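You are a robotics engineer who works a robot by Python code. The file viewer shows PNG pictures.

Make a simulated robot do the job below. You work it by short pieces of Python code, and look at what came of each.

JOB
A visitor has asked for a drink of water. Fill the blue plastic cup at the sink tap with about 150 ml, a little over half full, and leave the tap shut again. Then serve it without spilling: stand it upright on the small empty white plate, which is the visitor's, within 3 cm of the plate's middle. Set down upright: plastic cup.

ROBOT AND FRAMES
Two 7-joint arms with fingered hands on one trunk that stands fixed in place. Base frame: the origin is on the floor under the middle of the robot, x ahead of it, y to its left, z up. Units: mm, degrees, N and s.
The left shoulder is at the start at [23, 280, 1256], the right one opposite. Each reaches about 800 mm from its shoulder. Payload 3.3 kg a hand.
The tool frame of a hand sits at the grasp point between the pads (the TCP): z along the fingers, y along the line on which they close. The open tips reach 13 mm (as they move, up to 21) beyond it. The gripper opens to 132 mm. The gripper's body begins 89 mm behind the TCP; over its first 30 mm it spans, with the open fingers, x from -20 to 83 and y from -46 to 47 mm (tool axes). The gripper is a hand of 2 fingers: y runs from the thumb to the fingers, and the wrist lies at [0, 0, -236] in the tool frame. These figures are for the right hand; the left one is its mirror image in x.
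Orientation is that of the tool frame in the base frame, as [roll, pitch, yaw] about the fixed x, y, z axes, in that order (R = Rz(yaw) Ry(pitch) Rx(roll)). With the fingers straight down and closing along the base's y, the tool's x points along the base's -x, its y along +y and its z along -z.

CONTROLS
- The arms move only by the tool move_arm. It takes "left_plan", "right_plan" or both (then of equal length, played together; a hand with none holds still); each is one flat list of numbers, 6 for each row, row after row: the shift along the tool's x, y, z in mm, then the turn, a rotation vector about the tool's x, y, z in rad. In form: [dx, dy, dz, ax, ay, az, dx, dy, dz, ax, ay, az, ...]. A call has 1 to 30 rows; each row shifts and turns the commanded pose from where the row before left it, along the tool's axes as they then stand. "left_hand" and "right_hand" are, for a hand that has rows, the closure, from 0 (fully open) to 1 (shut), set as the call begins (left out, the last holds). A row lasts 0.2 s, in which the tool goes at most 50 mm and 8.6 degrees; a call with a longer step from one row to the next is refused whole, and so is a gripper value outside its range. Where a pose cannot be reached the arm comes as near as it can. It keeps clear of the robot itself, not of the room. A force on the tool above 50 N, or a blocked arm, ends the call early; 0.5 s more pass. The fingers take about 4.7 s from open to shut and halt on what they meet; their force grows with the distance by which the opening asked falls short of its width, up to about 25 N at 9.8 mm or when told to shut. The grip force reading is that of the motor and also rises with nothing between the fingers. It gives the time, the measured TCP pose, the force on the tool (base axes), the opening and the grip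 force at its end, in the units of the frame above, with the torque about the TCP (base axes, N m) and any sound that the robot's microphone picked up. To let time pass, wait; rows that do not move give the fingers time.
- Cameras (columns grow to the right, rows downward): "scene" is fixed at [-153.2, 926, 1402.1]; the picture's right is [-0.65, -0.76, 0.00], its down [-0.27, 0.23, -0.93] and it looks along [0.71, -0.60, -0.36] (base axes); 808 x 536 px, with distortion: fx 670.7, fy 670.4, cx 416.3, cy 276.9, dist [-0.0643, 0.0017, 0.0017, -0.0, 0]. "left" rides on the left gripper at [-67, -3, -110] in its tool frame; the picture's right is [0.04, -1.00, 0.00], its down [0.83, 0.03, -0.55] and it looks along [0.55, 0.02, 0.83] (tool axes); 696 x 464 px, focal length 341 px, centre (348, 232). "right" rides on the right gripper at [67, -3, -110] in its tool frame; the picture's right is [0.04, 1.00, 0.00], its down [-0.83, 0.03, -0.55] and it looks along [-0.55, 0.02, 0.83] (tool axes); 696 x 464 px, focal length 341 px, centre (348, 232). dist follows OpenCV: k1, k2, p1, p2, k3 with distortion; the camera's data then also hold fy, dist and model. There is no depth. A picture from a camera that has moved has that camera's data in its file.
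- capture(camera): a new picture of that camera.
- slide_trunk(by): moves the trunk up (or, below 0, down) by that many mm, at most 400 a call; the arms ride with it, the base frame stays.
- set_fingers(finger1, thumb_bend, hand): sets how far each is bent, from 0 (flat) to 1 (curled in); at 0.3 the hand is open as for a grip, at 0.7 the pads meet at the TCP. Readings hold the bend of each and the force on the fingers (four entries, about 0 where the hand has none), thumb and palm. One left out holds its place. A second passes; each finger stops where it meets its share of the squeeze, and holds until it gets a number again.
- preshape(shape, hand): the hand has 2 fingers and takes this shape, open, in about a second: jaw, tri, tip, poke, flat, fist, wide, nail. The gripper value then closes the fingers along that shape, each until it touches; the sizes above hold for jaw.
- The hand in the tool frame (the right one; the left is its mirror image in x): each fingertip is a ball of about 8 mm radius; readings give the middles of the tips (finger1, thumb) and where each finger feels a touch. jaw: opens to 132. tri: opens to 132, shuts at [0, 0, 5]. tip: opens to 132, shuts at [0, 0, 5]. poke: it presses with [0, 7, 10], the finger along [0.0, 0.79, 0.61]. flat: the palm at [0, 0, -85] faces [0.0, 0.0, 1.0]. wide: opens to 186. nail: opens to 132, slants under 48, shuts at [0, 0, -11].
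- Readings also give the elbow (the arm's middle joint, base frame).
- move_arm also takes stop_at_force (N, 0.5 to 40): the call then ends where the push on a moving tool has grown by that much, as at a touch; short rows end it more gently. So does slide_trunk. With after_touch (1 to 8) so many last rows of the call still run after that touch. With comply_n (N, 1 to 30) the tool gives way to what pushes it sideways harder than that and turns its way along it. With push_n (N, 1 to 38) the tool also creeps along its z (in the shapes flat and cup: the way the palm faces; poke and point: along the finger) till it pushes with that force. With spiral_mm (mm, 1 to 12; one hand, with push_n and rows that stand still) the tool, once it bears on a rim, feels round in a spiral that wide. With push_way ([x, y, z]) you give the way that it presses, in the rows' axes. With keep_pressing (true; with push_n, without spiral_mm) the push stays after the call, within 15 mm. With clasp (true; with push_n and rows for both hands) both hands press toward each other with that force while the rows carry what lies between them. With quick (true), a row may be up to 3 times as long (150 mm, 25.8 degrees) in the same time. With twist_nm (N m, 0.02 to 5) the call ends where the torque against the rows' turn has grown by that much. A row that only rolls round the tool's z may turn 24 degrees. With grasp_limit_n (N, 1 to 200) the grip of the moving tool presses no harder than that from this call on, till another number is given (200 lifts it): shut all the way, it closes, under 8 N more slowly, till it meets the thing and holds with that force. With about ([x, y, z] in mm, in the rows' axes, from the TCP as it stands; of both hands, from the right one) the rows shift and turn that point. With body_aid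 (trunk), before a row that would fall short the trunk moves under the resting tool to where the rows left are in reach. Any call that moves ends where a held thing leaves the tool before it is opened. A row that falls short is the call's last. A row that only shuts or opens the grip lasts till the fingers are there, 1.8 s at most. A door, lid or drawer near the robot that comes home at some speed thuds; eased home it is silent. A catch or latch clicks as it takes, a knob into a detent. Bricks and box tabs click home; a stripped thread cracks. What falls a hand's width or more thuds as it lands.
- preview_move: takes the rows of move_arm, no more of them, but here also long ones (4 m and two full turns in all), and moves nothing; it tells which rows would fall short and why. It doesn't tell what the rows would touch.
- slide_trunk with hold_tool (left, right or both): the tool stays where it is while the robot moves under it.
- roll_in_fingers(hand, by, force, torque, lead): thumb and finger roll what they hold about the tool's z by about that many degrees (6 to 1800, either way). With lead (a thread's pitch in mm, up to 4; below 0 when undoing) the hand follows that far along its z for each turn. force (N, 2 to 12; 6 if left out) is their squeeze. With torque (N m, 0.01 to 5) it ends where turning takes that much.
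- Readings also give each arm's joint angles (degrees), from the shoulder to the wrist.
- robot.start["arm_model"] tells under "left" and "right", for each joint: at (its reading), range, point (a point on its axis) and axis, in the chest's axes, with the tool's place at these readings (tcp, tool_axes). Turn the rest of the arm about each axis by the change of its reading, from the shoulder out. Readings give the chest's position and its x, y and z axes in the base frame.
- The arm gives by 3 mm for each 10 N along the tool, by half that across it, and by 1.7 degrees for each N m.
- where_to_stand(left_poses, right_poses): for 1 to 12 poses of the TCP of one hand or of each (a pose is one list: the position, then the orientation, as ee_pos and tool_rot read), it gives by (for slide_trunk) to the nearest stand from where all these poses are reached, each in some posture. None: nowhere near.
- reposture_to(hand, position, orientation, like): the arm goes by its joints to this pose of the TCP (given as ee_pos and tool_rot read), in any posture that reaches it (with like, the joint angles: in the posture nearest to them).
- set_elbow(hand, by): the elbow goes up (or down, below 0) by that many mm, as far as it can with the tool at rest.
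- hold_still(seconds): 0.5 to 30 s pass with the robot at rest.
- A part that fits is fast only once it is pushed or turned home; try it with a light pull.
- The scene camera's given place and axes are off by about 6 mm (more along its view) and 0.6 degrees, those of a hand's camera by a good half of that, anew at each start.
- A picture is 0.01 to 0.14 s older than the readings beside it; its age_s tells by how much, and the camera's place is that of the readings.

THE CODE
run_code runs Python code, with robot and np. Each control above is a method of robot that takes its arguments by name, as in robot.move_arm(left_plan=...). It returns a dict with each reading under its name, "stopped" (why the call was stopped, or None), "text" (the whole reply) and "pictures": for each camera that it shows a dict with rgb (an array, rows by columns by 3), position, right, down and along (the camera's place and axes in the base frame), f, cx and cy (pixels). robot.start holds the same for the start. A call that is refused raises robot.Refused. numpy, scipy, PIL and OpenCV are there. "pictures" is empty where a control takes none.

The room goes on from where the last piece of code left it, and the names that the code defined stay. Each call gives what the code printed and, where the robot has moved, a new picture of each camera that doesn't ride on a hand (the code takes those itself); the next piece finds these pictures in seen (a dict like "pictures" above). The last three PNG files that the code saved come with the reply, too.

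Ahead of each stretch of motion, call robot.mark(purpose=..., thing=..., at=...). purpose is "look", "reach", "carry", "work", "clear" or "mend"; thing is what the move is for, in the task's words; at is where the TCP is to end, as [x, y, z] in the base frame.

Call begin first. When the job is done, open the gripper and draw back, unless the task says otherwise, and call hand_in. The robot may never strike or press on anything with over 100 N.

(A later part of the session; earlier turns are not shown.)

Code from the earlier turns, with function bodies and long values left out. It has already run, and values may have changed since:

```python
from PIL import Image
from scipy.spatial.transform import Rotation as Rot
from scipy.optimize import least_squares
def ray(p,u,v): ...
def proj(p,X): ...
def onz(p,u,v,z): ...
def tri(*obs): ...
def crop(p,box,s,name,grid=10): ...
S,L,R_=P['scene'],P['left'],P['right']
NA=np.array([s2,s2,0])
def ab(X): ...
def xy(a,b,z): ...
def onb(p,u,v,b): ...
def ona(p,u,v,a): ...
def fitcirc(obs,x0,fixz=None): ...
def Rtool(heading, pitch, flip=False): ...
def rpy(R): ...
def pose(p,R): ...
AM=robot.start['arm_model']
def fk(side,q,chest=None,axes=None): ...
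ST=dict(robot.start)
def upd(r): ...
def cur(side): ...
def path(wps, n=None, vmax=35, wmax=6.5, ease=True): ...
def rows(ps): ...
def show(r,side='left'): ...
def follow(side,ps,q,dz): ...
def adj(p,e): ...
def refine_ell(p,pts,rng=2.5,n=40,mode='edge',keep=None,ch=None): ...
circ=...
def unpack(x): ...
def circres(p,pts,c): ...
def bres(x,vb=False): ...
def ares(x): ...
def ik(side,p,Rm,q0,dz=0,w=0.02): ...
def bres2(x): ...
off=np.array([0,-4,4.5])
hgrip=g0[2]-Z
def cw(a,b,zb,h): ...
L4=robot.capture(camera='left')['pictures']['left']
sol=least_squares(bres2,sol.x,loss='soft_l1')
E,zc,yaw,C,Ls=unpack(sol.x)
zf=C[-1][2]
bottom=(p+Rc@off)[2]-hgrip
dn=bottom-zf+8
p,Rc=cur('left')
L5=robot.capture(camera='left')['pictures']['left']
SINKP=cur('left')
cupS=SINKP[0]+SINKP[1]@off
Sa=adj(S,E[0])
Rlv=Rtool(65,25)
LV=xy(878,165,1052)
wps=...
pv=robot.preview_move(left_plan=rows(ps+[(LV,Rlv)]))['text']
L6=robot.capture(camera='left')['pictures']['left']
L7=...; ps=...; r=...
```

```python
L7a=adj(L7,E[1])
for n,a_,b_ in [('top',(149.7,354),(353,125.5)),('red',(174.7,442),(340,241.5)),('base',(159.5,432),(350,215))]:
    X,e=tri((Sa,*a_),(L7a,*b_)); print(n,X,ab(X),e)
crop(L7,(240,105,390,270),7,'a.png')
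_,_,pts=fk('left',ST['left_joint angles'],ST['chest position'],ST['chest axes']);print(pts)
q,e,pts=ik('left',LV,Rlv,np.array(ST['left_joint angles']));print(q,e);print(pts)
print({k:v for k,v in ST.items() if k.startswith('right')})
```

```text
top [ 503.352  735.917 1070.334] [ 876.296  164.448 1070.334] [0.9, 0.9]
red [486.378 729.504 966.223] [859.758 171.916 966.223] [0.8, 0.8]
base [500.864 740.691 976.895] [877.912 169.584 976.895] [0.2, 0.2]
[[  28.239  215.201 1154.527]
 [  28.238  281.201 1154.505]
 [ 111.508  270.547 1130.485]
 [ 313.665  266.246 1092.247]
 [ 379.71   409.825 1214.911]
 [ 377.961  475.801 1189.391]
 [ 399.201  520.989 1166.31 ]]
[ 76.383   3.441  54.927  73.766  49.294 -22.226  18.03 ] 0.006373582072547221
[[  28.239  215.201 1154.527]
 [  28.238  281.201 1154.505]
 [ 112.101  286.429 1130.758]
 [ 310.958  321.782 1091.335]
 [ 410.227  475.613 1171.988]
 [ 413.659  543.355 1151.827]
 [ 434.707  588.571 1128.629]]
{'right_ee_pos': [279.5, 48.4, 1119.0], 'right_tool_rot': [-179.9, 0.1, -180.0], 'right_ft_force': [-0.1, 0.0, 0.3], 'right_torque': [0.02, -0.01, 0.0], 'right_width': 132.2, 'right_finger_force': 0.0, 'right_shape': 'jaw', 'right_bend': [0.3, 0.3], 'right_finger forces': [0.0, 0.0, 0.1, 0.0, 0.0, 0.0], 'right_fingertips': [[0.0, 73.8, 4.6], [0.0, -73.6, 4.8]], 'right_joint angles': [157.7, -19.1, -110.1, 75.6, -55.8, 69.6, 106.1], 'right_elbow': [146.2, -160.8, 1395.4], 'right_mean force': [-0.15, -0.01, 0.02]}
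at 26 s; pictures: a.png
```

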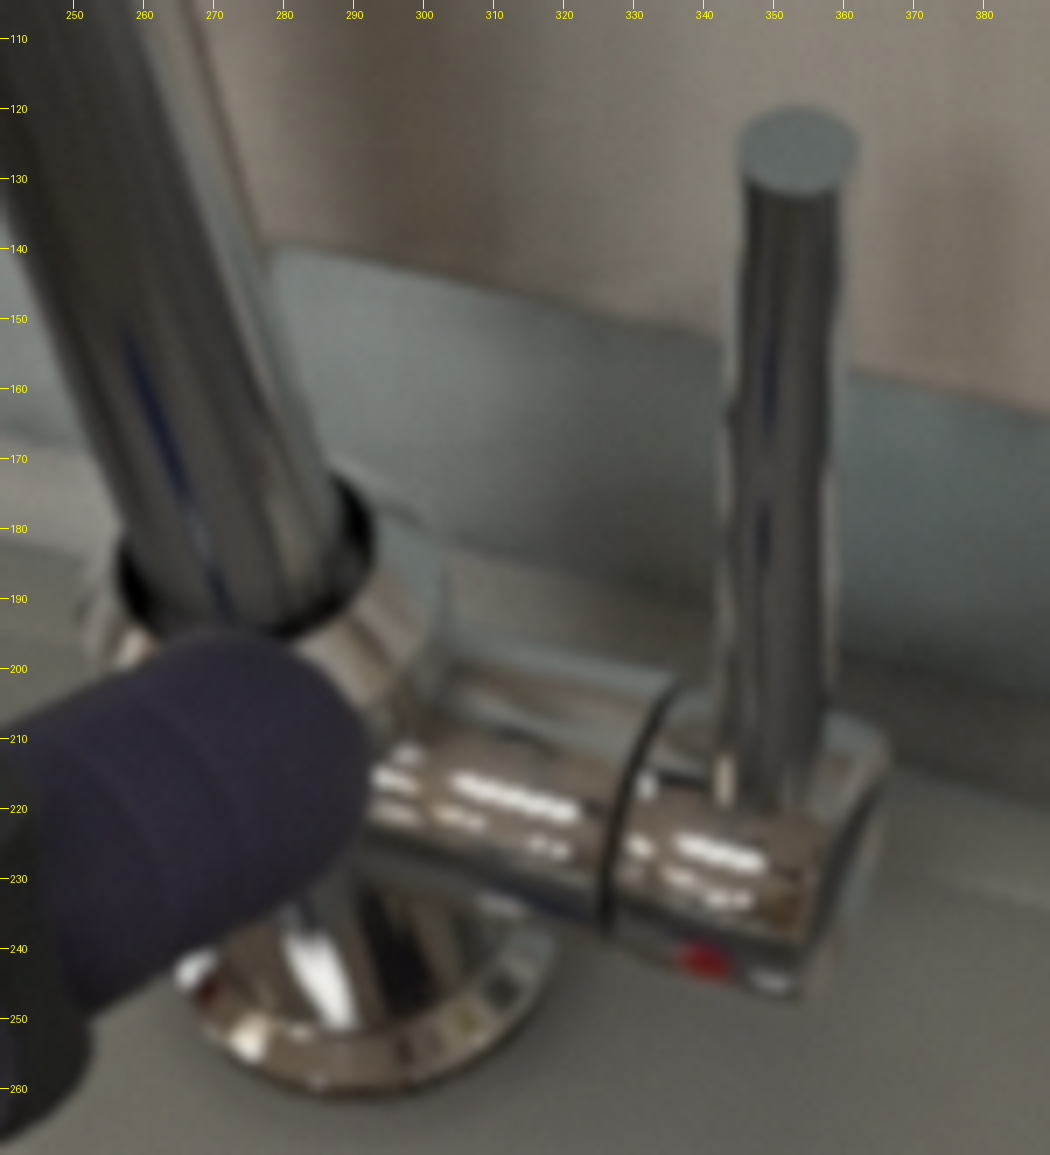

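```python
rod=xy(876.6,165.4,1052); LV=rod-Rlv@[0,-0.5,3.5]
robot.mark(purpose='reach',thing='sink tap lever',at=[float(v) for v in LV])
ps=path([cur('left'),(LV,Rlv)],vmax=20)
r=upd(robot.move_arm(left_plan=rows(ps),left_hand=0.76)); show(r)
L8=robot.capture(camera='left')['pictures']['left']; crop(L8,(0,0,696,464),2,'a.png',50)
p,Rc=cur('left'); print('rod in tool',Rc.T@(rod-p), proj(adj(L8,E[1]),[xy(876.3,164.4,1070.3),rod]))
```

```text
t 27.7 stopped None
left {'ee_pos': [502.2, 733.3, 1052.6], 'tool_rot': [-179.5, 65.0, -114.8], 'ft_force': [0.0, -0.2, 0.1], 'torque': [-0.01, 0.02, 0.0], 'width': 32.3, 'finger_force': 0.1, 'shape': 'jaw', 'bend': [0.61, 0.6], 'finger forces': [0.0, 0.0, 0.0, 0.0, 0.1, 0.0], 'fingertips': [[-0.1, 23.6, 5.2], [-0.6, -24.3, 3.7]], 'joint angles': [75.5, 2.6, 53.3, 76.8, 51.0, -24.1, 17.3], 'elbow': [310.6, 312.2, 1086.8]} ab [ 873.63   163.412 1052.6  ]
{"left joints allow a turn about the tool's z of": [360.0, -220.0], 'trunk travel left (down, up)': [-437.0, 324.0], 'chest position': [12.0, 3.3, 1154.3], 'chest axes': [[0.9991, -0.0001, -0.0414], [0.0, 1.0, -0.0021], [0.0414, 0.0021, 0.9991]]}
rod in tool [-0.924  0.87   3.394] [[361.823 185.4  ]
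 [359.531 213.068]]
at 28 s; pictures: scene, a.png
```

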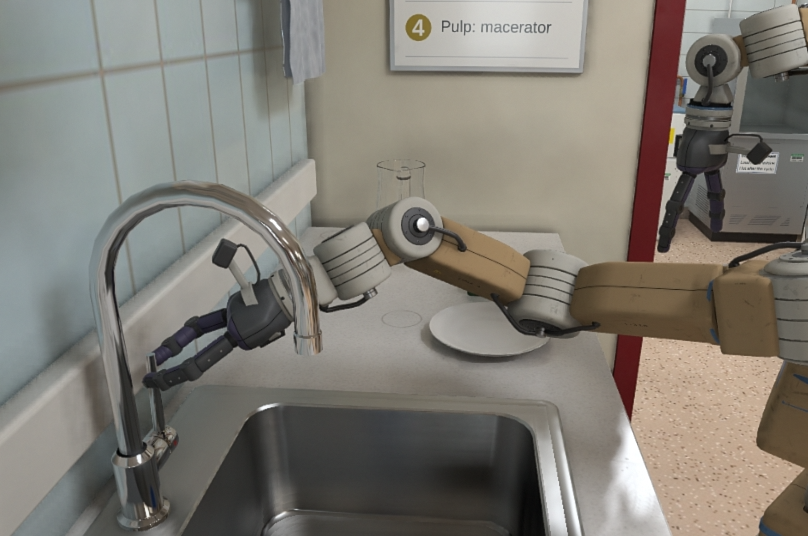

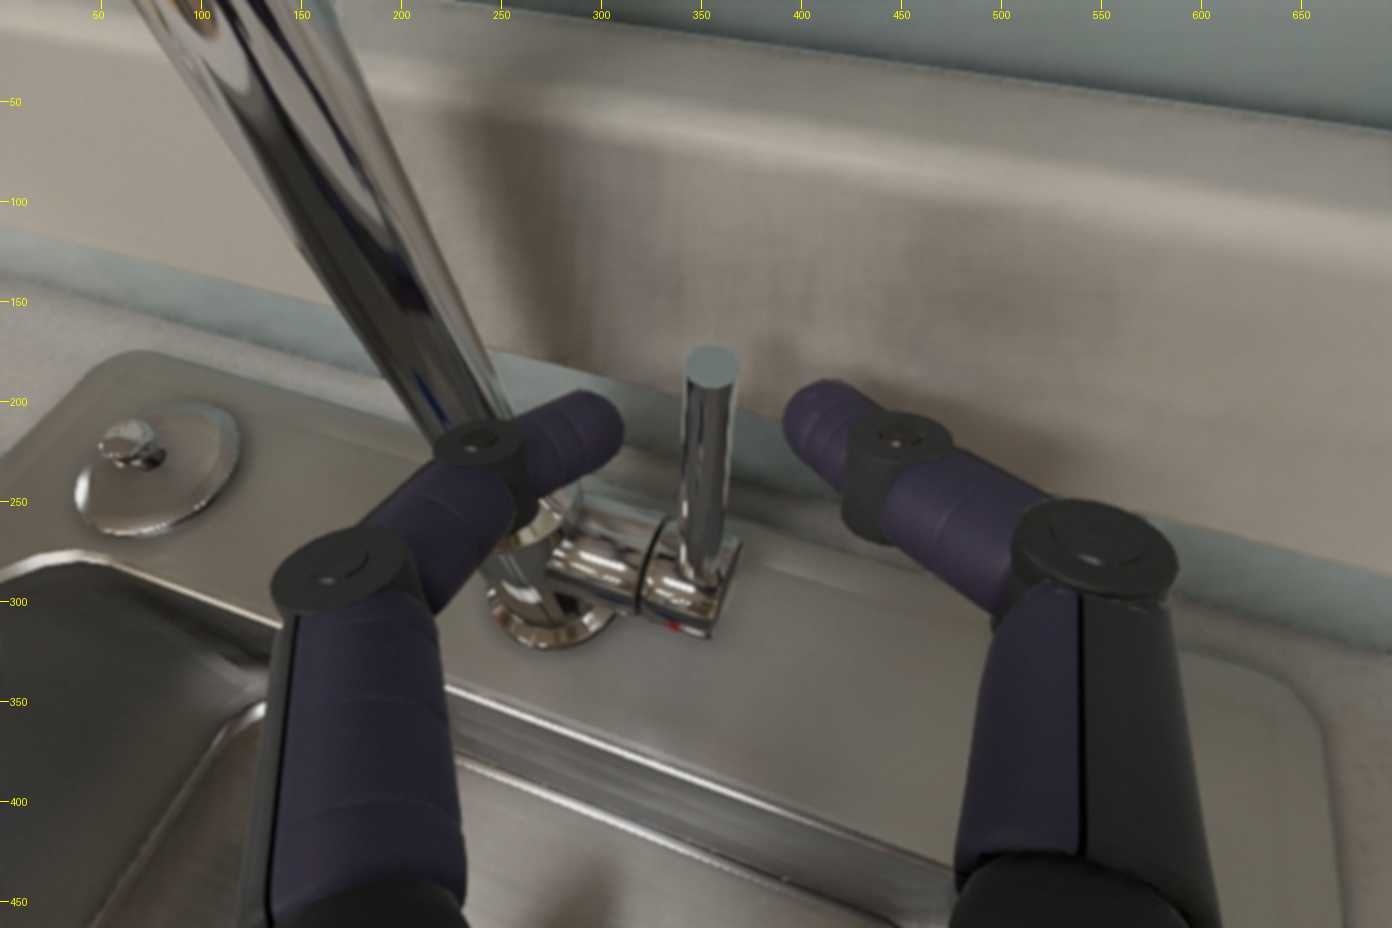

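```python
def segd(a,b,c,d):
    t=np.linspace(0,1,60)[:,None]; A=a+(b-a)*t; B=c+(d-c)*t
    return np.min(np.linalg.norm(A[:,None]-B[None],axis=2))
_,_,lp=fk('left',ST['left_joint angles'],ST['chest position'],ST['chest axes'])
rimc=np.array([cupS[0],cupS[1],841.])
for cam,hd,pi in [((270,200,1330),85,12),((260,195,1370),85,15),((240,185,1380),85,18),((290,205,1350),85,12),((230,170,1350),85,20),((260,180,1340),85,25),((260,210,1350),90,5)]:
    cam=np.array(cam,float);Rv=Rtool(hd,pi,True); pv=cam-Rv@[67,-3,-110]
    ps=path([cur('right'),(pv,Rv)],wmax=7.5)
    d=rimc-cam
    print(cam,len(ps),'dist',round(np.linalg.norm(d)),'ang',round(np.degrees(np.arctan2(np.hypot(d[0],d[1]),-d[2]))),'clear',[round(segd(cam,rimc,lp[i],lp[j])) for i,j in[(1,3),(3,4),(4,5)]])
    print('   ',robot.preview_move(right_plan=rows(ps))['text'])
```

```text
[ 270.  200. 1330.] 21 dist 664 ang 43 clear [75, 54, 147]
    right hand would fall short: row 17, 18, 19, 20 (row 17: the arm would meet the robot's body; short by 10.0 mm and 4.0 degrees; another posture of the arm reaches the last pose; with body_aid the robot looks for a place from which the rows are in reach)
right fingertips at the last pose, as now bent (base frame): [[355.0, 291.0, 1241.0], [207.0, 304.0, 1241.0]]
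[ 260.  195. 1370.] 21 dist 698 ang 41 clear [89, 64, 143]
    right hand would fall short: row 16, 17, 18, 19, 20 (row 16: the arm would meet the robot's body; short by 7.0 mm and 3.0 degrees; another posture of the arm reaches the last pose; with body_aid the robot looks for a place from which the rows are in reach)
right fingertips at the last pose, as now bent (base frame): [[344.0, 281.0, 1276.0], [197.0, 294.0, 1276.0]]
[ 240.  185. 1380.] 20 dist 714 ang 41 clear [88, 73, 151]
    right hand would fall short: row 15, 16, 17, 18, 19 (row 15: the arm would meet the robot's body; short by 13.0 mm and 5.0 degrees; another posture of the arm reaches the last pose; with body_aid the robot looks for a place from which the rows are in reach)
right fingertips at the last pose, as now bent (base frame): [[324.0, 266.0, 1281.0], [176.0, 279.0, 1282.0]]
[ 290.  205. 1350.] 21 dist 674 ang 41 clear [87, 48, 133]
    right hand would fall short: row 17, 18, 19, 20 (row 17: the arm would meet the robot's body; short by 7.0 mm and 3.0 degrees; another posture of the arm reaches the last pose; with body_aid the robot looks for a place from which the rows are in reach)
right fingertips at the last pose, as now bent (base frame): [[374.0, 296.0, 1261.0], [227.0, 309.0, 1261.0]]
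[ 230.  170. 1350.] 20 dist 703 ang 44 clear [69, 70, 164]
    right hand would fall short: row 15, 16, 17, 18, 19 (row 15: joint 5, 7 at its end (1 is at the shoulder); short by 16.0 mm and 7.0 degrees; another posture of the arm reaches the last pose; with body_aid the robot looks for a place from which the rows are in reach)
right fingertips at the last pose, as now bent (base frame): [[313.0, 248.0, 1248.0], [166.0, 261.0, 1249.0]]
[ 260.  180. 1340.] 20 dist 686 ang 43 clear [70, 56, 153]
    right hand would fall short: row 15, 16, 17, 18, 19 (row 15: the arm would meet the robot's body; short by 7.0 mm and 3.0 degrees; another posture of the arm reaches the last pose; with body_aid the robot looks for a place from which the rows are in reach)
right fingertips at the last pose, as now bent (base frame): [[343.0, 249.0, 1231.0], [195.0, 262.0, 1232.0]]
[ 260.  210. 1350.] 21 dist 673 ang 41 clear [88, 65, 144]
    right hand would fall short: row 17, 18, 19, 20 (row 17: the arm would meet the robot's body; short by 7.0 mm and 3.0 degrees; another posture of the arm reaches the last pose; with body_aid the robot looks for a place from which the rows are in reach)
right fingertips at the last pose, as now bent (base frame): [[336.0, 318.0, 1274.0], [188.0, 318.0, 1274.0]]
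at 28 s; pictures: scene
```

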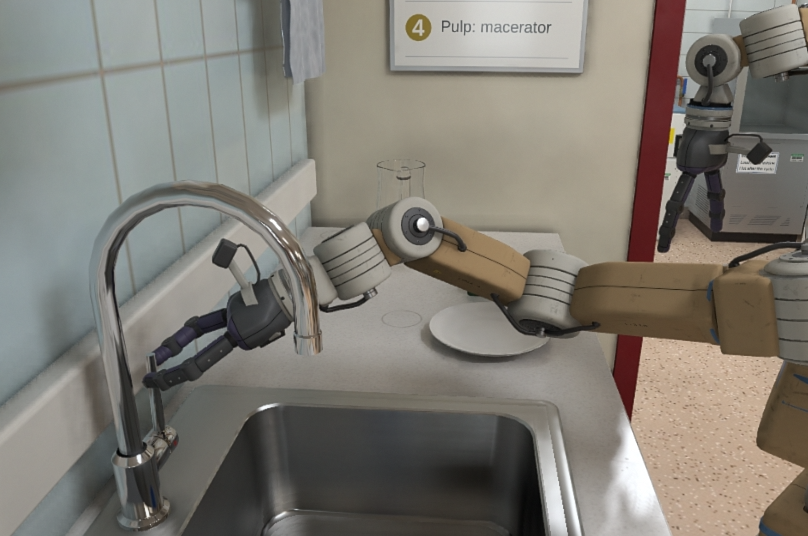

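```python
q0=np.array(ST['right_joint angles']); rg=np.array(AM['right']['range'])
def ptseg(p,a,b):
    t=np.clip((p-a)@(b-a)/((b-a)@(b-a)),0,1); return np.linalg.norm(p-a-t*(b-a))
def segd(a,b,c,d): return min(ptseg(c+(d-c)*t,a,b) for t in np.linspace(0,1,16))
def viewinfo(q):
    p,Rm,pts=fk('right',q,ST['chest position'],ST['chest axes']); cam=p+Rm@[67,-3,-110]
    d=rimc-cam; dt=Rm.T@d; z=dt@[-.553,.02,.833]; u=348+341*(dt@[.04,1,0])/max(z,50); v=232+341*(dt@[-.833,.03,-.553])/max(z,50)
    ang=np.degrees(np.arctan2(np.hypot(d[0],d[1]),-d[2]))
    cl=min(segd(cam,rimc,lp[1],lp[3]),segd(cam,rimc,lp[3],lp[4]))
    tp=[p+Rm@[0,s*80,5] for s in(-1,1)]
    ac=min(ptseg(t,lp[i],lp[j]) for t in tp for i,j in[(0,1),(1,3),(3,4)])
    return dict(p=p,R=Rm,cam=cam,dist=np.linalg.norm(d),u=u,v=v,ang=ang,cl=cl,ac=ac,minx=min([t[0] for t in tp]+[cam[0],pts[5][0]]),pts=pts)
def vres(q,w):
    i=viewinfo(q); h=lambda x:max(0,x)
    return np.r_[w*(q-q0),(i['dist']-550)*.15,h(i['ang']-41)*5,h(75-i['cl'])*3,h(125-i['ac'])*2,h(abs(i['u']-348)-200),h(abs(i['v']-110)-45),h(185-i['minx'])]
cands=[]
for w,qi in [(.15,q0+[0,0,0,0,30,-50,0]),(.3,q0+[-20,0,10,0,30,-50,-20]),(.08,q0+[-20,0,10,0,30,-50,30]),(.1,q0+[0,0,-10,0,60,-30,-60])]:
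    lo=rg[:,0]+[6,5,8,8,8,8,8];hi=rg[:,1]-8
    so=least_squares(vres,np.clip(qi,lo+.1,hi-.1),args=(w,),bounds=(lo,hi),max_nfev=80); i=viewinfo(so.x); cands.append((so.x,i))
    print(np.round(so.x),{k:np.round(v) for k,v in i.items() if k not in('R','pts')},rpy(i['R']))
    ps=path([cur('right'),(i['p'],Rot.from_matrix(i['R']).as_matrix())],wmax=7.5);print(len(ps),robot.preview_move(right_plan=rows(ps))['text'])
```

```text
[135. -18. -88.  61. -21.  20. 136.] {'p': array([ 316.,  313., 1291.]), 'cam': array([ 241.,  219., 1336.]), 'dist': np.float64(659.0), 'u': np.float64(148.0), 'v': np.float64(65.0), 'ang': np.float64(41.0), 'cl': np.float64(75.0), 'ac': np.float64(125.0), 'minx': np.float64(241.0)} [110.569  -7.853 171.759]
14 right hand would fall short: row 12, 13 (row 12: the arm would meet the robot's body; short by 17.0 mm and 4.0 degrees; no clear posture reaches the last pose from here; it does with the tool turned by [12.0, 2.0, 8.0] degrees about the base axes; with body_aid the robot looks for a place from which the rows are in reach)
right fingertips at the last pose, as now bent (base frame): [[329.0, 342.0, 1359.0], [303.0, 293.0, 1222.0]]
[ 131.  -18. -118.   43.    9.   34.  -20.] {'p': array([ 451.,  262., 1287.]), 'cam': array([ 496.,  143., 1306.]), 'dist': np.float64(708.0), 'u': np.float64(549.0), 'v': np.float64(127.0), 'ang': np.float64(49.0), 'cl': np.float64(72.0), 'ac': np.float64(175.0), 'minx': np.float64(413.0)} [-109.373   15.916  -15.201]
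27 right hand would fall short: row 5, 6, 7, 8, 9 (row 5: the arm would meet the robot's body; short by 11.0 mm and 6.0 degrees; the last pose is in reach with the trunk moved by 100.0 mm; with body_aid the robot looks for a place from which the rows are in reach)
right fingertips at the last pose, as now bent (base frame): [[426.0, 247.0, 1219.0], [476.0, 284.0, 1353.0]]
[136. -18. -91.  62. -19.  20. 140.] {'p': array([ 319.,  313., 1291.]), 'cam': array([ 242.,  221., 1337.]), 'dist': np.float64(659.0), 'u': np.float64(148.0), 'v': np.float64(65.0), 'ang': np.float64(41.0), 'cl': np.float64(75.0), 'ac': np.float64(124.0), 'minx': np.float64(242.0)} [110.721  -9.126 170.385]
14 right hand would fall short: row 12, 13 (row 12: the arm would meet the robot's body; short by 17.0 mm and 4.0 degrees; no clear posture reaches the last pose from here; it does with the tool turned by [13.0, 2.0, 8.0] degrees about the base axes; with body_aid the robot looks for a place from which the rows are in reach)
right fingertips at the last pose, as now bent (base frame): [[334.0, 342.0, 1358.0], [303.0, 294.0, 1222.0]]
[ 117.  -18. -101.   41.    3.   37.  -67.] {'p': array([ 428.,  283., 1264.]), 'cam': array([ 497.,  179., 1293.]), 'dist': np.float64(673.0), 'u': np.float64(549.0), 'v': np.float64(156.0), 'ang': np.float64(48.0), 'cl': np.float64(72.0), 'ac': np.float64(149.0), 'minx': np.float64(420.0)} [-100.307   -5.413    2.503]
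29 right hand would fall short: row 3, 4, 5, 6, 7, 8, 9, 10, 11, 12, 13, 14, 15, 16, 17, 26, 27, 28 (row 3: the arm would meet the robot's body; short by 10.0 mm and 5.0 degrees; the last pose is in reach with the trunk moved by 50.0 mm; with body_aid the robot looks for a place from which the rows are in reach)
right fingertips at the last pose, as now bent (base frame): [[435.0, 275.0, 1191.0], [420.0, 301.0, 1336.0]]
at 28 s; pictures: scene
```

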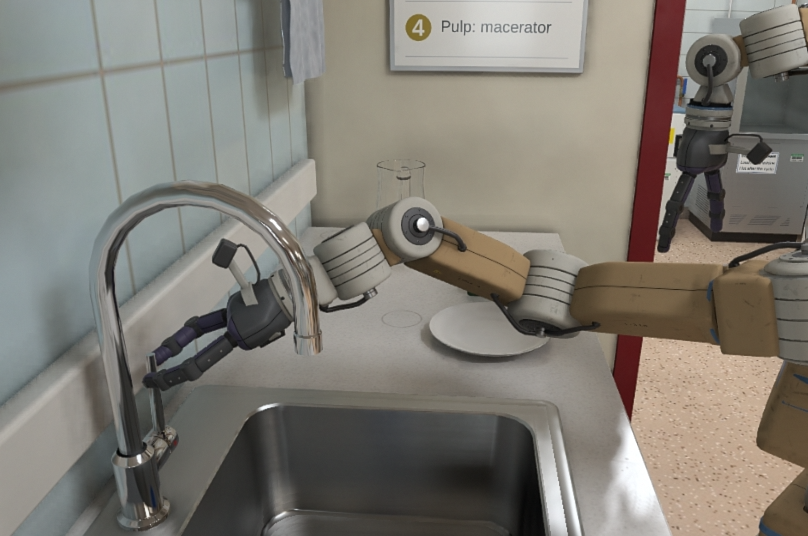

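```python
cands=[]
for j2 in [-14,-11,-8]:
    lo=rg[:,0]+8;hi=rg[:,1]-8; lo[1]=j2
    so=least_squares(vres,np.clip([135,-18,-88,61,-21,20,136],lo+.1,hi-.1),args=(.15,),bounds=(lo,hi),max_nfev=80); i=viewinfo(so.x); cands.append((so.x,i))
    print(np.round(so.x),{k:np.round(v) for k,v in i.items() if k not in('R','pts')},rpy(i['R']))
    ps=path([cur('right'),(i['p'],Rot.from_matrix(i['R']).as_matrix())],wmax=7.5);print(len(ps),robot.preview_move(right_plan=rows(ps))['text'])
```

```text
[136. -14. -89.  70. -23.  12. 146.] {'p': array([ 320.,  298., 1289.]), 'cam': array([ 238.,  212., 1339.]), 'dist': np.float64(667.0), 'u': np.float64(148.0), 'v': np.float64(65.0), 'ang': np.float64(42.0), 'cl': np.float64(75.0), 'ac': np.float64(125.0), 'minx': np.float64(238.0)} [110.337 -13.672 165.101]
15 every row is in reach
right fingertips at the last pose, as now bent (base frame): [[342.0, 323.0, 1355.0], [297.0, 282.0, 1221.0]]
[138. -11. -89.  77. -24.   7. 155.] {'p': array([ 319.,  284., 1287.]), 'cam': array([ 234.,  203., 1341.]), 'dist': np.float64(673.0), 'u': np.float64(148.0), 'v': np.float64(65.0), 'ang': np.float64(42.0), 'cl': np.float64(75.0), 'ac': np.float64(125.0), 'minx': np.float64(234.0)} [110.313 -17.834 160.229]
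15 every row is in reach
right fingertips at the last pose, as now bent (base frame): [[349.0, 305.0, 1351.0], [291.0, 271.0, 1219.0]]
[136.  -8. -85.  75. -23.  16. 138.] {'p': array([ 303.,  271., 1317.]), 'cam': array([ 226.,  176., 1358.]), 'dist': np.float64(706.0), 'u': np.float64(147.0), 'v': np.float64(65.0), 'ang': np.float64(43.0), 'cl': np.float64(75.0), 'ac': np.float64(155.0), 'minx': np.float64(226.0)} [108.968  -7.645 171.45 ]
15 every row is in reach
right fingertips at the last pose, as now bent (base frame): [[316.0, 297.0, 1385.0], [290.0, 253.0, 1246.0]]
at 28 s; pictures: scene
```

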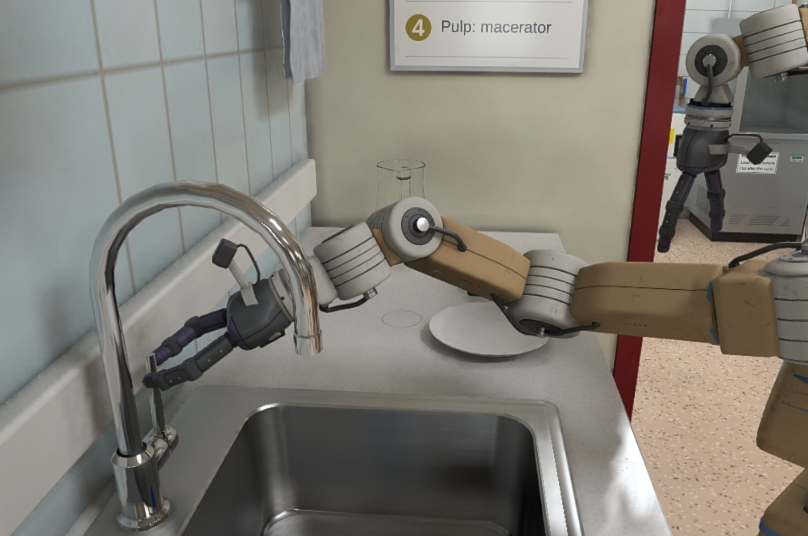

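```python
RHOME=cur('right')
i=cands[0][1]; VP=(i['p']+[0,0,8],Rot.from_matrix(i['R']).as_matrix())
ps=path([cur('right'),VP],wmax=7.5)
print('min clear',min(ptseg(p+Rm@[0,s*80,5],lp[a],lp[b]) for p,Rm in ps for s in(-1,1) for a,b in[(1,3),(3,4)]))
pv=robot.preview_move(right_plan=rows(ps))['text'];print(pv)
if 'every row' in pv:
    robot.mark(purpose='look',thing='water level in the blue plastic cup',at=[float(v) for v in VP[0]])
    r=upd(robot.move_arm(right_plan=rows(ps))); show(r,'both')
    R2=robot.capture(camera='right')['pictures']['right']; crop(R2,(0,0,696,464),2,'a.png',50)
    uv=proj(adj(R2,E[2]),rimc)[0];print(uv); u,v=np.round(uv).astype(int); crop(R2,(u-50,max(0,v-50),u+50,v+50),8,'b.png')
```

```text
min clear 130.03129508144207
every row is in reach
right fingertips at the last pose, as now bent (base frame): [[342.0, 323.0, 1363.0], [297.0, 282.0, 1229.0]]
t 32.0 stopped None
left {'ee_pos': [502.2, 733.2, 1052.5], 'tool_rot': [-179.5, 65.0, -114.8], 'ft_force': [0.3, -0.1, 0.2], 'torque': [-0.02, -0.04, 0.0], 'width': 32.3, 'finger_force': 0.1, 'shape': 'jaw', 'bend': [0.61, 0.6], 'finger forces': [0.0, 0.0, 0.0, 0.0, 0.0, 0.0], 'fingertips': [[-0.1, 23.6, 5.2], [-0.6, -24.3, 3.7]], 'joint angles': [75.5, 2.6, 53.3, 76.9, 51.0, -24.1, 17.1], 'elbow': [310.6, 312.2, 1086.8]} ab [ 873.56   163.342 1052.5  ]
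right {'ee_pos': [319.9, 298.7, 1299.2], 'tool_rot': [110.7, -13.9, 165.0], 'ft_force': [-0.1, 0.2, -0.1], 'torque': [-0.01, 0.02, -0.01], 'width': 132.3, 'finger_force': 0.1, 'shape': 'jaw', 'bend': [0.3, 0.3], 'finger forces': [0.0, 0.0, 0.1, 0.0, 0.0, 0.1], 'fingertips': [[0.0, 73.8, 4.6], [0.0, -73.6, 4.8]], 'joint angles': [138.6, -14.0, -89.4, 69.0, -21.9, 14.1, 148.5], 'elbow': [217.1, -183.8, 1355.5]} ab [ 437.416  -14.991 1299.2  ]
{"right joints allow a turn about the tool's z of": [0.0, -120.0], 'trunk travel left (down, up)': [-437.0, 324.0], 'chest position': [12.3, 3.3, 1154.1], 'chest axes': [[0.9991, -0.0001, -0.0418], [0.0, 1.0, -0.0022], [0.0418, 0.0022, 0.9991]]}
[146.979  63.67 ]
at 32 s; pictures: scene, a.png, b.png
```

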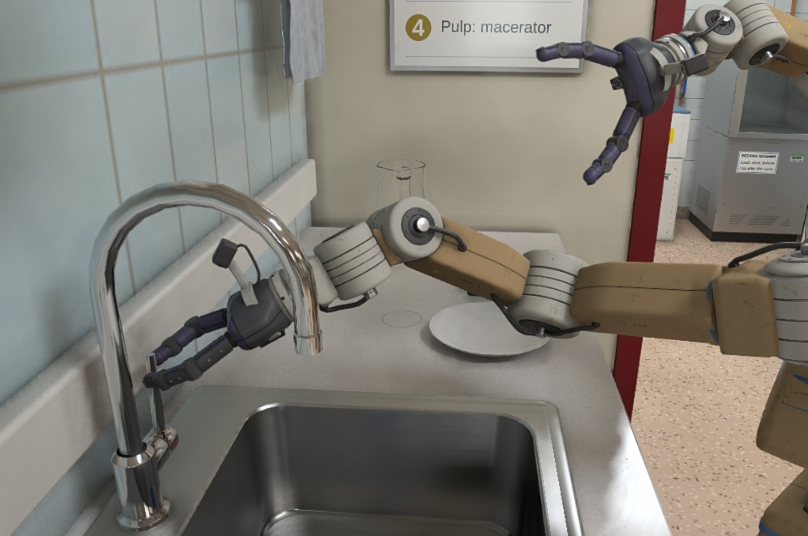

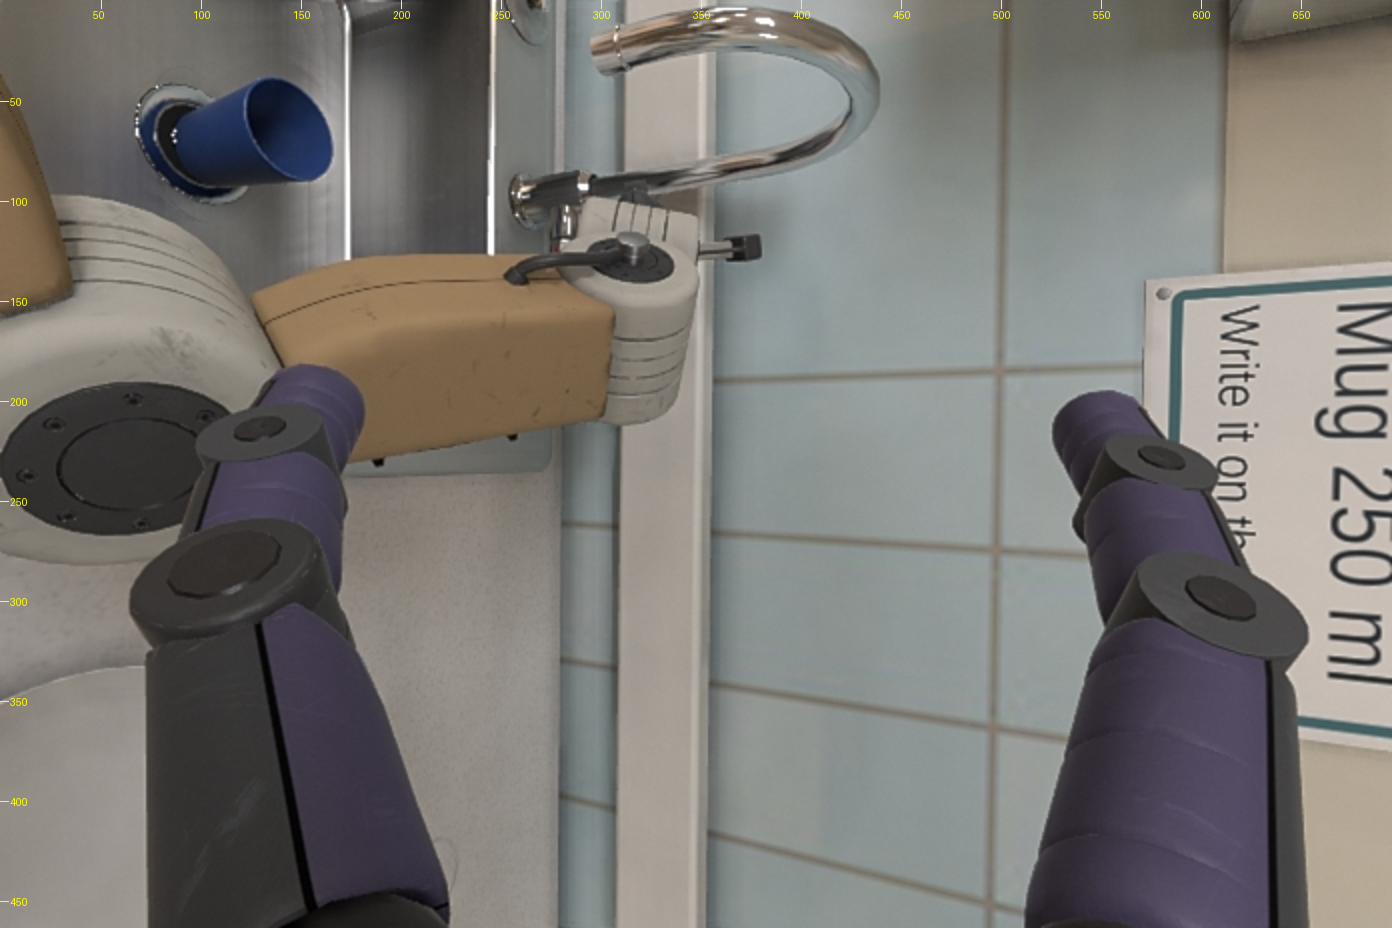

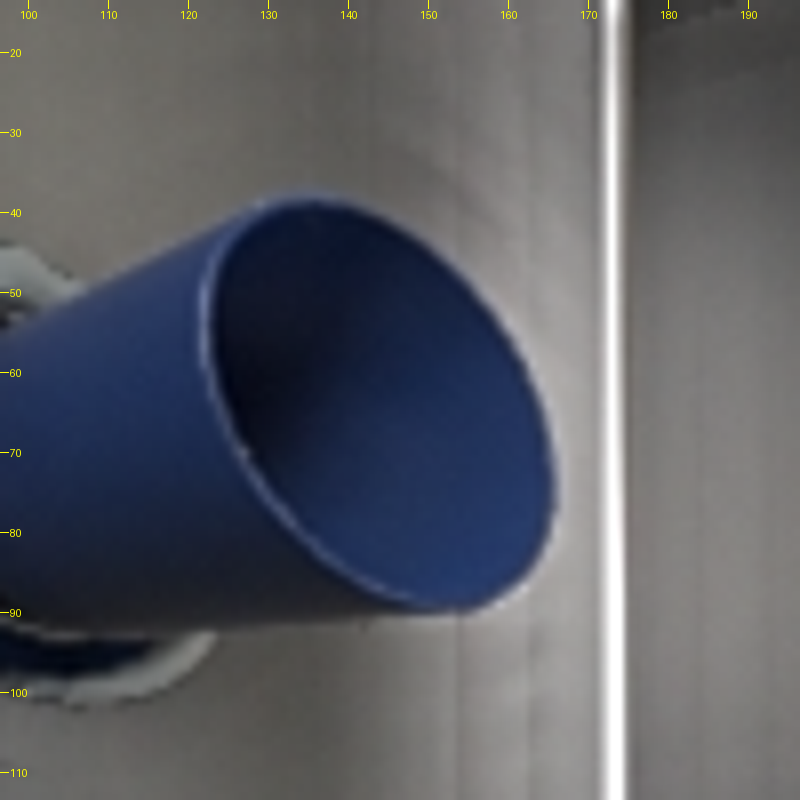

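```python
R2a=adj(R2,E[2])
X,e=tri((Sa,308,349.5),(R2a,297,27)); print('outlet',ab(X),e,'cup',ab(cupS))
rimR2=refine_ell(R2,[(121.3,54),(135,37.5),(166,75),(152,90),(157,49),(132,79.5)],rng=1.5,keep=lambda u,v:(u-144)*.94+(v-64)*-.34>-3)
Rcup=35.9;ztop=841.
so=least_squares(lambda x:circres(R2a,rimR2,np.array([x[0],x[1],ztop,x[2]])),[cupS[0],cupS[1],36]);print('rim by right cam',ab([so.x[0],so.x[1],ztop]),so.x[2],np.std(so.fun))
cR=so.x[:2]
def rin(h): return 25.7+(34.1-25.7)*h/96
def vol(h): return np.pi*h/3*(25.7**2+25.7*rin(h)+rin(h)**2)/1000
hs=np.linspace(0,96,961)
def hof(V): return np.interp(V,vol(hs),hs)
print(vol(96),[round(hof(V),1) for V in(50,100,150,200)])
from PIL import ImageDraw
BOX=(112,28,182,98)
def cupview(p,s=7,ov=True,gain=1.0):
    a=(np.clip((p['rgb']/255.)**.7*gain,0,1)*255).astype(np.uint8)
    im=Image.fromarray(a).crop(BOX).resize((70*s,70*s),Image.BICUBIC)
    if ov:
        d=ImageDraw.Draw(im); pa=adj(p,E[2]); t=np.radians(np.arange(20,141,15))
        for V,c in[(50,'white'),(100,'yellow'),(150,'lime'),(200,'red'),(271,'cyan')]:
            h=hof(V); uv=proj(pa,np.c_[cR[0]+rin(h)*np.cos(t),cR[1]+rin(h)*np.sin(t),0*t+ztop-96+h])
            for u,v in (uv-BOX[:2]+.5)*s: d.ellipse([u-1,v-1,u+1,v+1],fill=c)
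    return im
def sheet(ims,name,labels=None,cols=3):
    w,h=ims[0].size; cols=min(cols,len(ims)); o=Image.new('RGB',(w*cols,h*((len(ims)+cols-1)//cols)))
    for k,im in enumerate(ims):
        im=im.copy()
        if labels: ImageDraw.Draw(im).text((5,5),str(labels[k]),fill='red')
        o.paste(im,(w*(k%cols),h*(k//cols)))
    o.save(name)
p,Rc=cur('left')
robot.mark(purpose='reach',thing='sink tap lever',at=[float(v) for v in p+Rc@[0,-.5,1.5]])
r=upd(robot.move_arm(left_plan=[0,-.5,1.5,0,0,0]+[0.]*6*7,left_hand=1.0,grasp_limit_n=14)); show(r)
L9=robot.capture(camera='left')['pictures']['left']; crop(L9,(200,130,500,340),4,'a.png',20)
R3=robot.capture(camera='right')['pictures']['right']
sheet([cupview(R2),cupview(R3)],'b.png')
```

```text
outlet [ 686.446  226.765 1116.142] [1.8, 1.8] cup [684.561 229.397 815.107]
rim by right cam [681.528 225.976 841.   ] 36.357583962790585 0.182319543372215
271.40043005173624 [np.float64(22.4), np.float64(41.9), np.float64(59.4), np.float64(75.4)]
t 33.7 stopped None
left {'ee_pos': [503.8, 735.3, 1051.7], 'tool_rot': [-179.7, 65.0, -114.9], 'ft_force': [1.6, 0.7, 0.9], 'mean force': [0.18, -0.31, 0.18], 'torque': [0.02, -0.01, 0.02], 'width': 9.9, 'finger_force': 13.8, 'shape': 'jaw', 'bend': [0.69, 0.67], 'finger forces': [10.1, 0.0, 0.0, 0.0, 11.3, 0.0], 'fingertips': [[-0.6, 11.0, 4.7], [0.5, -11.1, 3.4]], 'touch': [[-0.2, 6.1, 5.2], [0.2, -5.8, 4.1]], 'joint angles': [75.6, 2.9, 53.4, 76.2, 50.7, -24.0, 17.5], 'elbow': [309.9, 316.4, 1088.0]} ab [ 876.176  163.695 1051.7  ]
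{"left joints allow a turn about the tool's z of": [360.0, -120.0], 'trunk travel left (down, up)': [-437.0, 324.0], 'chest position': [12.5, 3.2, 1153.8], 'chest axes': [[0.9991, -0.0001, -0.0421], [0.0, 1.0, -0.0023], [0.0421, 0.0023, 0.9991]]}
at 34 s; pictures: scene, a.png, b.png
```

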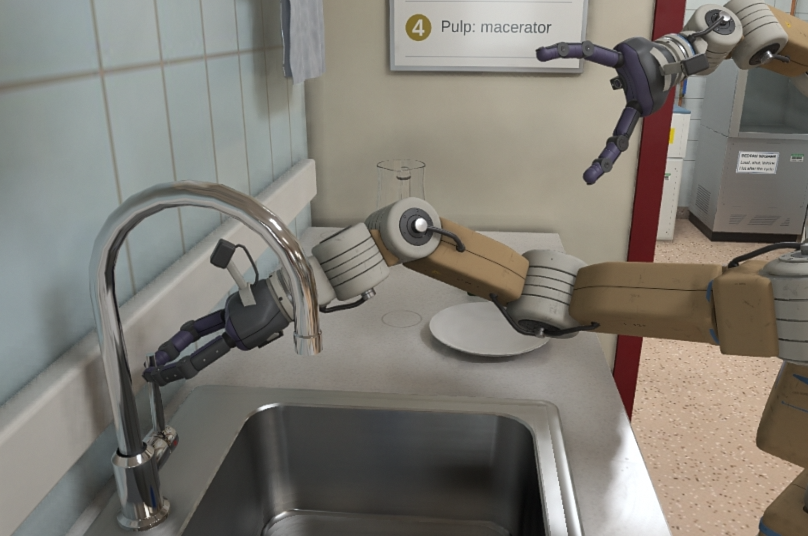

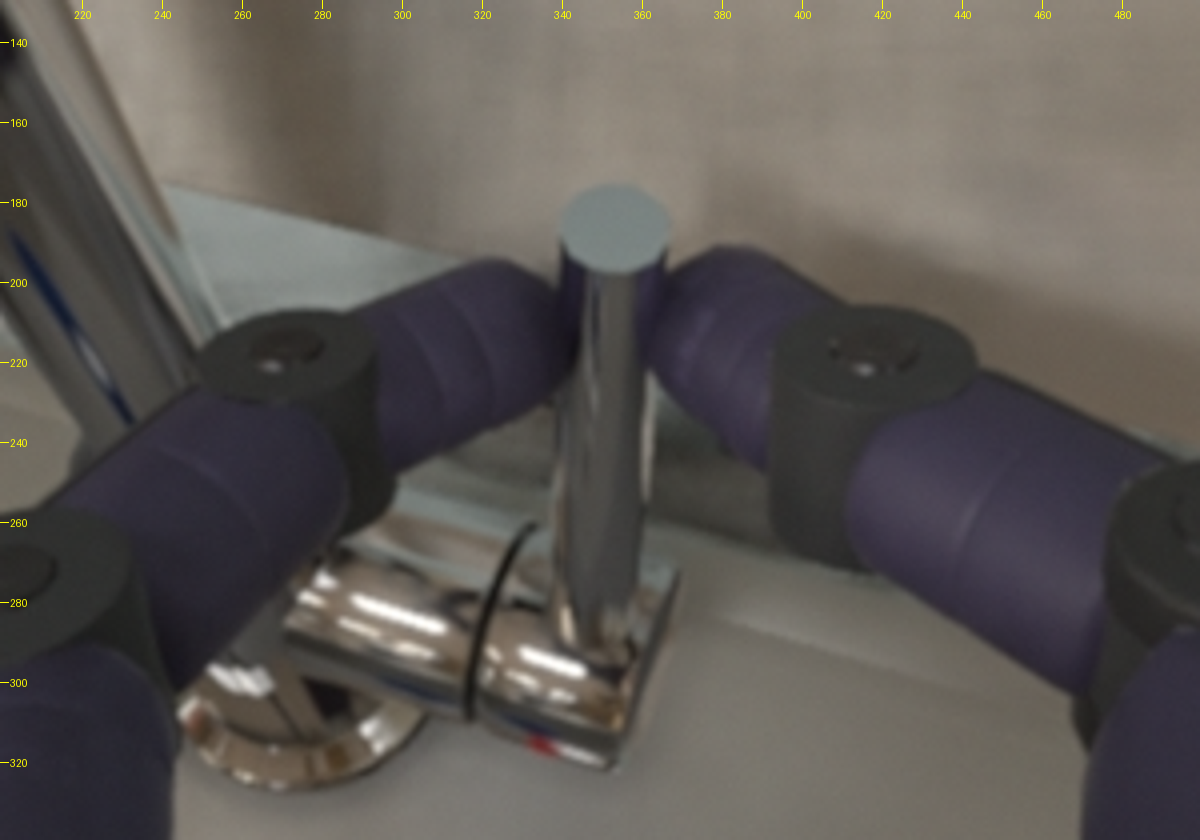

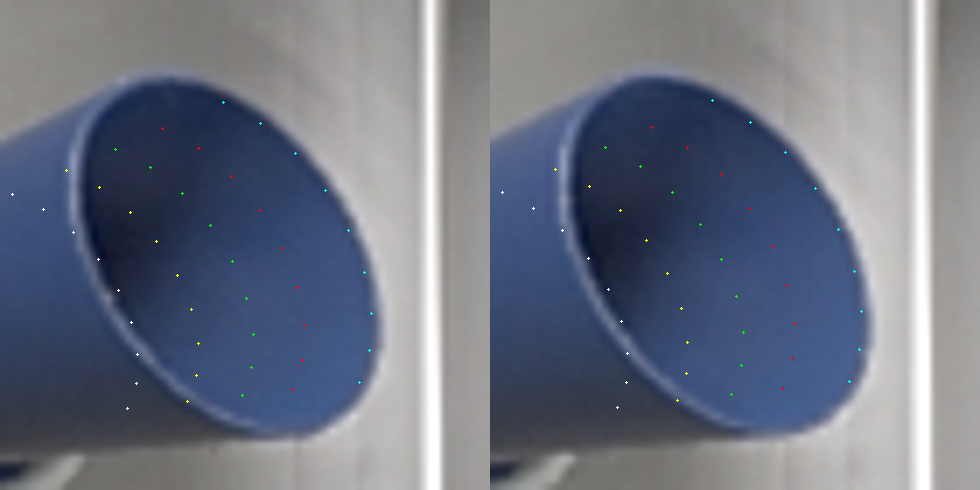

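```python
LEV0=cur('left'); piv=xy(877,177,961)
def levp(s): # TCP for an outward travel s (mm along the arc)
    v=LEV0[0]-piv; return piv+Rot.from_rotvec(NA*s/92.).apply(v)
print(ab(levp(4)))
lev_s=0.
def lever(s1,n=None,**kw):
    global lev_s
    n=n or max(1,int(np.ceil(abs(s1-lev_s)/2)))
    ps=[(levp(s),LEV0[1]) for s in np.linspace(lev_s,s1,n+1)]
    r=upd(robot.move_arm(left_plan=rows(ps),**kw)); lev_s=s1; return r
LOG=[]
def snap(cam='right'):
    r=robot.capture(camera=cam); p=r['pictures'][cam]; p['t']=r.get('time_s'); p['text']=r['text']
    if cam=='right': LOG.append(p)
    return p
robot.mark(purpose='work',thing='sink tap lever (open)',at=[float(v) for v in levp(4)])
r=lever(4,n=3,stop_at_force=10); show(r)
p=snap(); print(p['t'],p['text'][:300]); crop(p,(60,0,360,130),4,'a.png',20)
```

```text
[ 876.176  159.766 1051.036]
t 34.6 stopped None
left {'ee_pos': [505.5, 734.9, 1052.8], 'tool_rot': [-179.7, 65.2, -114.7], 'ft_force': [-1.1, 2.5, 0.7], 'torque': [-0.02, 0.02, 0.01], 'width': 8.3, 'finger_force': 13.9, 'shape': 'jaw', 'bend': [0.68, 0.68], 'finger forces': [13.8, 0.0, 0.0, 0.0, 11.2, 0.1], 'fingertips': [[0.3, 12.4, 4.5], [-0.6, -9.2, 4.0]], 'touch': [[0.4, 7.8, 4.0], [-0.9, -4.4, 4.0]], 'joint angles': [75.7, 2.7, 53.3, 75.8, 50.7, -23.3, 17.9], 'elbow': [312.2, 313.7, 1087.8]} ab [ 877.095  162.21  1052.8  ]
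{"left joints allow a turn about the tool's z of": [360.0, -120.0], 'trunk travel left (down, up)': [-437.0, 324.0], 'chest position': [12.8, 3.3, 1154.3], 'chest axes': [[0.9991, 0.0001, -0.0415], [-0.0003, 1.0, -0.0026], [0.0415, 0.0026, 0.9991]]}
None taken
at 35 s; pictures: scene, a.png
```

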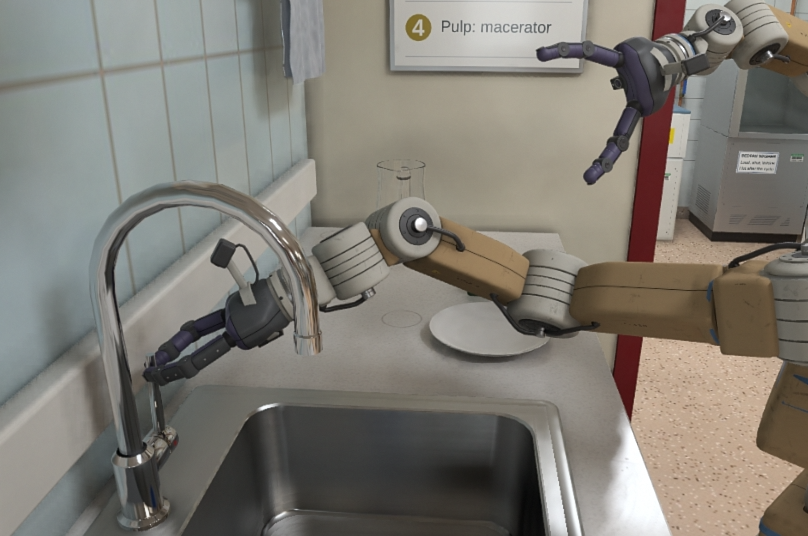

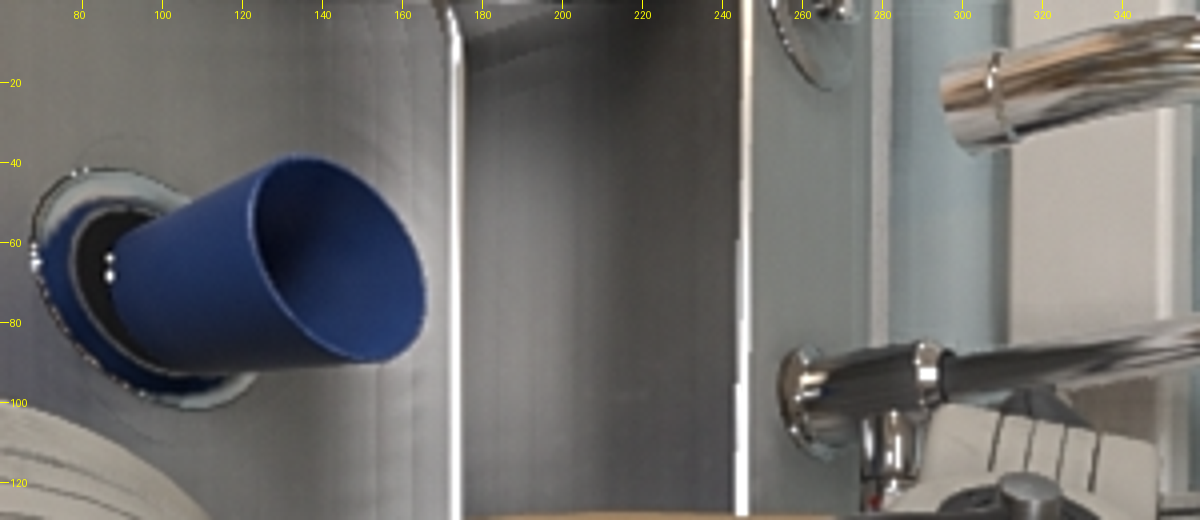

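```python
def rodpos():
    p,Rc=cur('left'); return ab(p+Rc@np.mean(ST['left_fingertips'],0))
ROD0=ab(LEV0[0]+LEV0[1]@[0,0,4.05]); print(ROD0,rodpos())
robot.mark(purpose='work',thing='sink tap lever (open)',at=[float(v) for v in levp(8)])
r=lever(8,n=3,stop_at_force=7); show(r); print('rod',rodpos()-ROD0)
p=snap(); crop(p,(60,0,360,130),4,'a.png',20)
```

```text
[ 879.63   164.937 1049.988] [ 880.232  165.053 1051.15 ]
t 35.5 stopped None
left {'ee_pos': [505.6, 732.9, 1050.8], 'tool_rot': [-179.8, 65.2, -114.4], 'ft_force': [-5.4, 4.6, 2.0], 'torque': [0.05, 0.06, 0.05], 'width': 8.3, 'finger_force': 13.8, 'shape': 'jaw', 'bend': [0.67, 0.69], 'finger forces': [15.1, 0.1, 0.1, 0.0, 8.6, 0.0], 'fingertips': [[0.0, 13.5, 4.5], [-0.1, -9.7, 4.5]], 'touch': [[0.2, 9.0, 5.1], [-1.0, -2.3, 3.8]], 'joint angles': [75.7, 2.6, 53.3, 75.3, 50.6, -22.5, 18.4], 'elbow': [311.5, 318.0, 1087.8]} ab [ 875.752  160.725 1050.8  ]
{"left joints allow a turn about the tool's z of": [360.0, -120.0], 'trunk travel left (down, up)': [-437.0, 324.0], 'chest position': [11.8, 3.0, 1154.2], 'chest axes': [[0.9992, 0.0001, -0.0409], [-0.0002, 1.0, -0.0028], [0.0409, 0.0029, 0.9992]]}
rod [-0.692 -1.001 -1.033]
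at 36 s; pictures: scene, a.png
```

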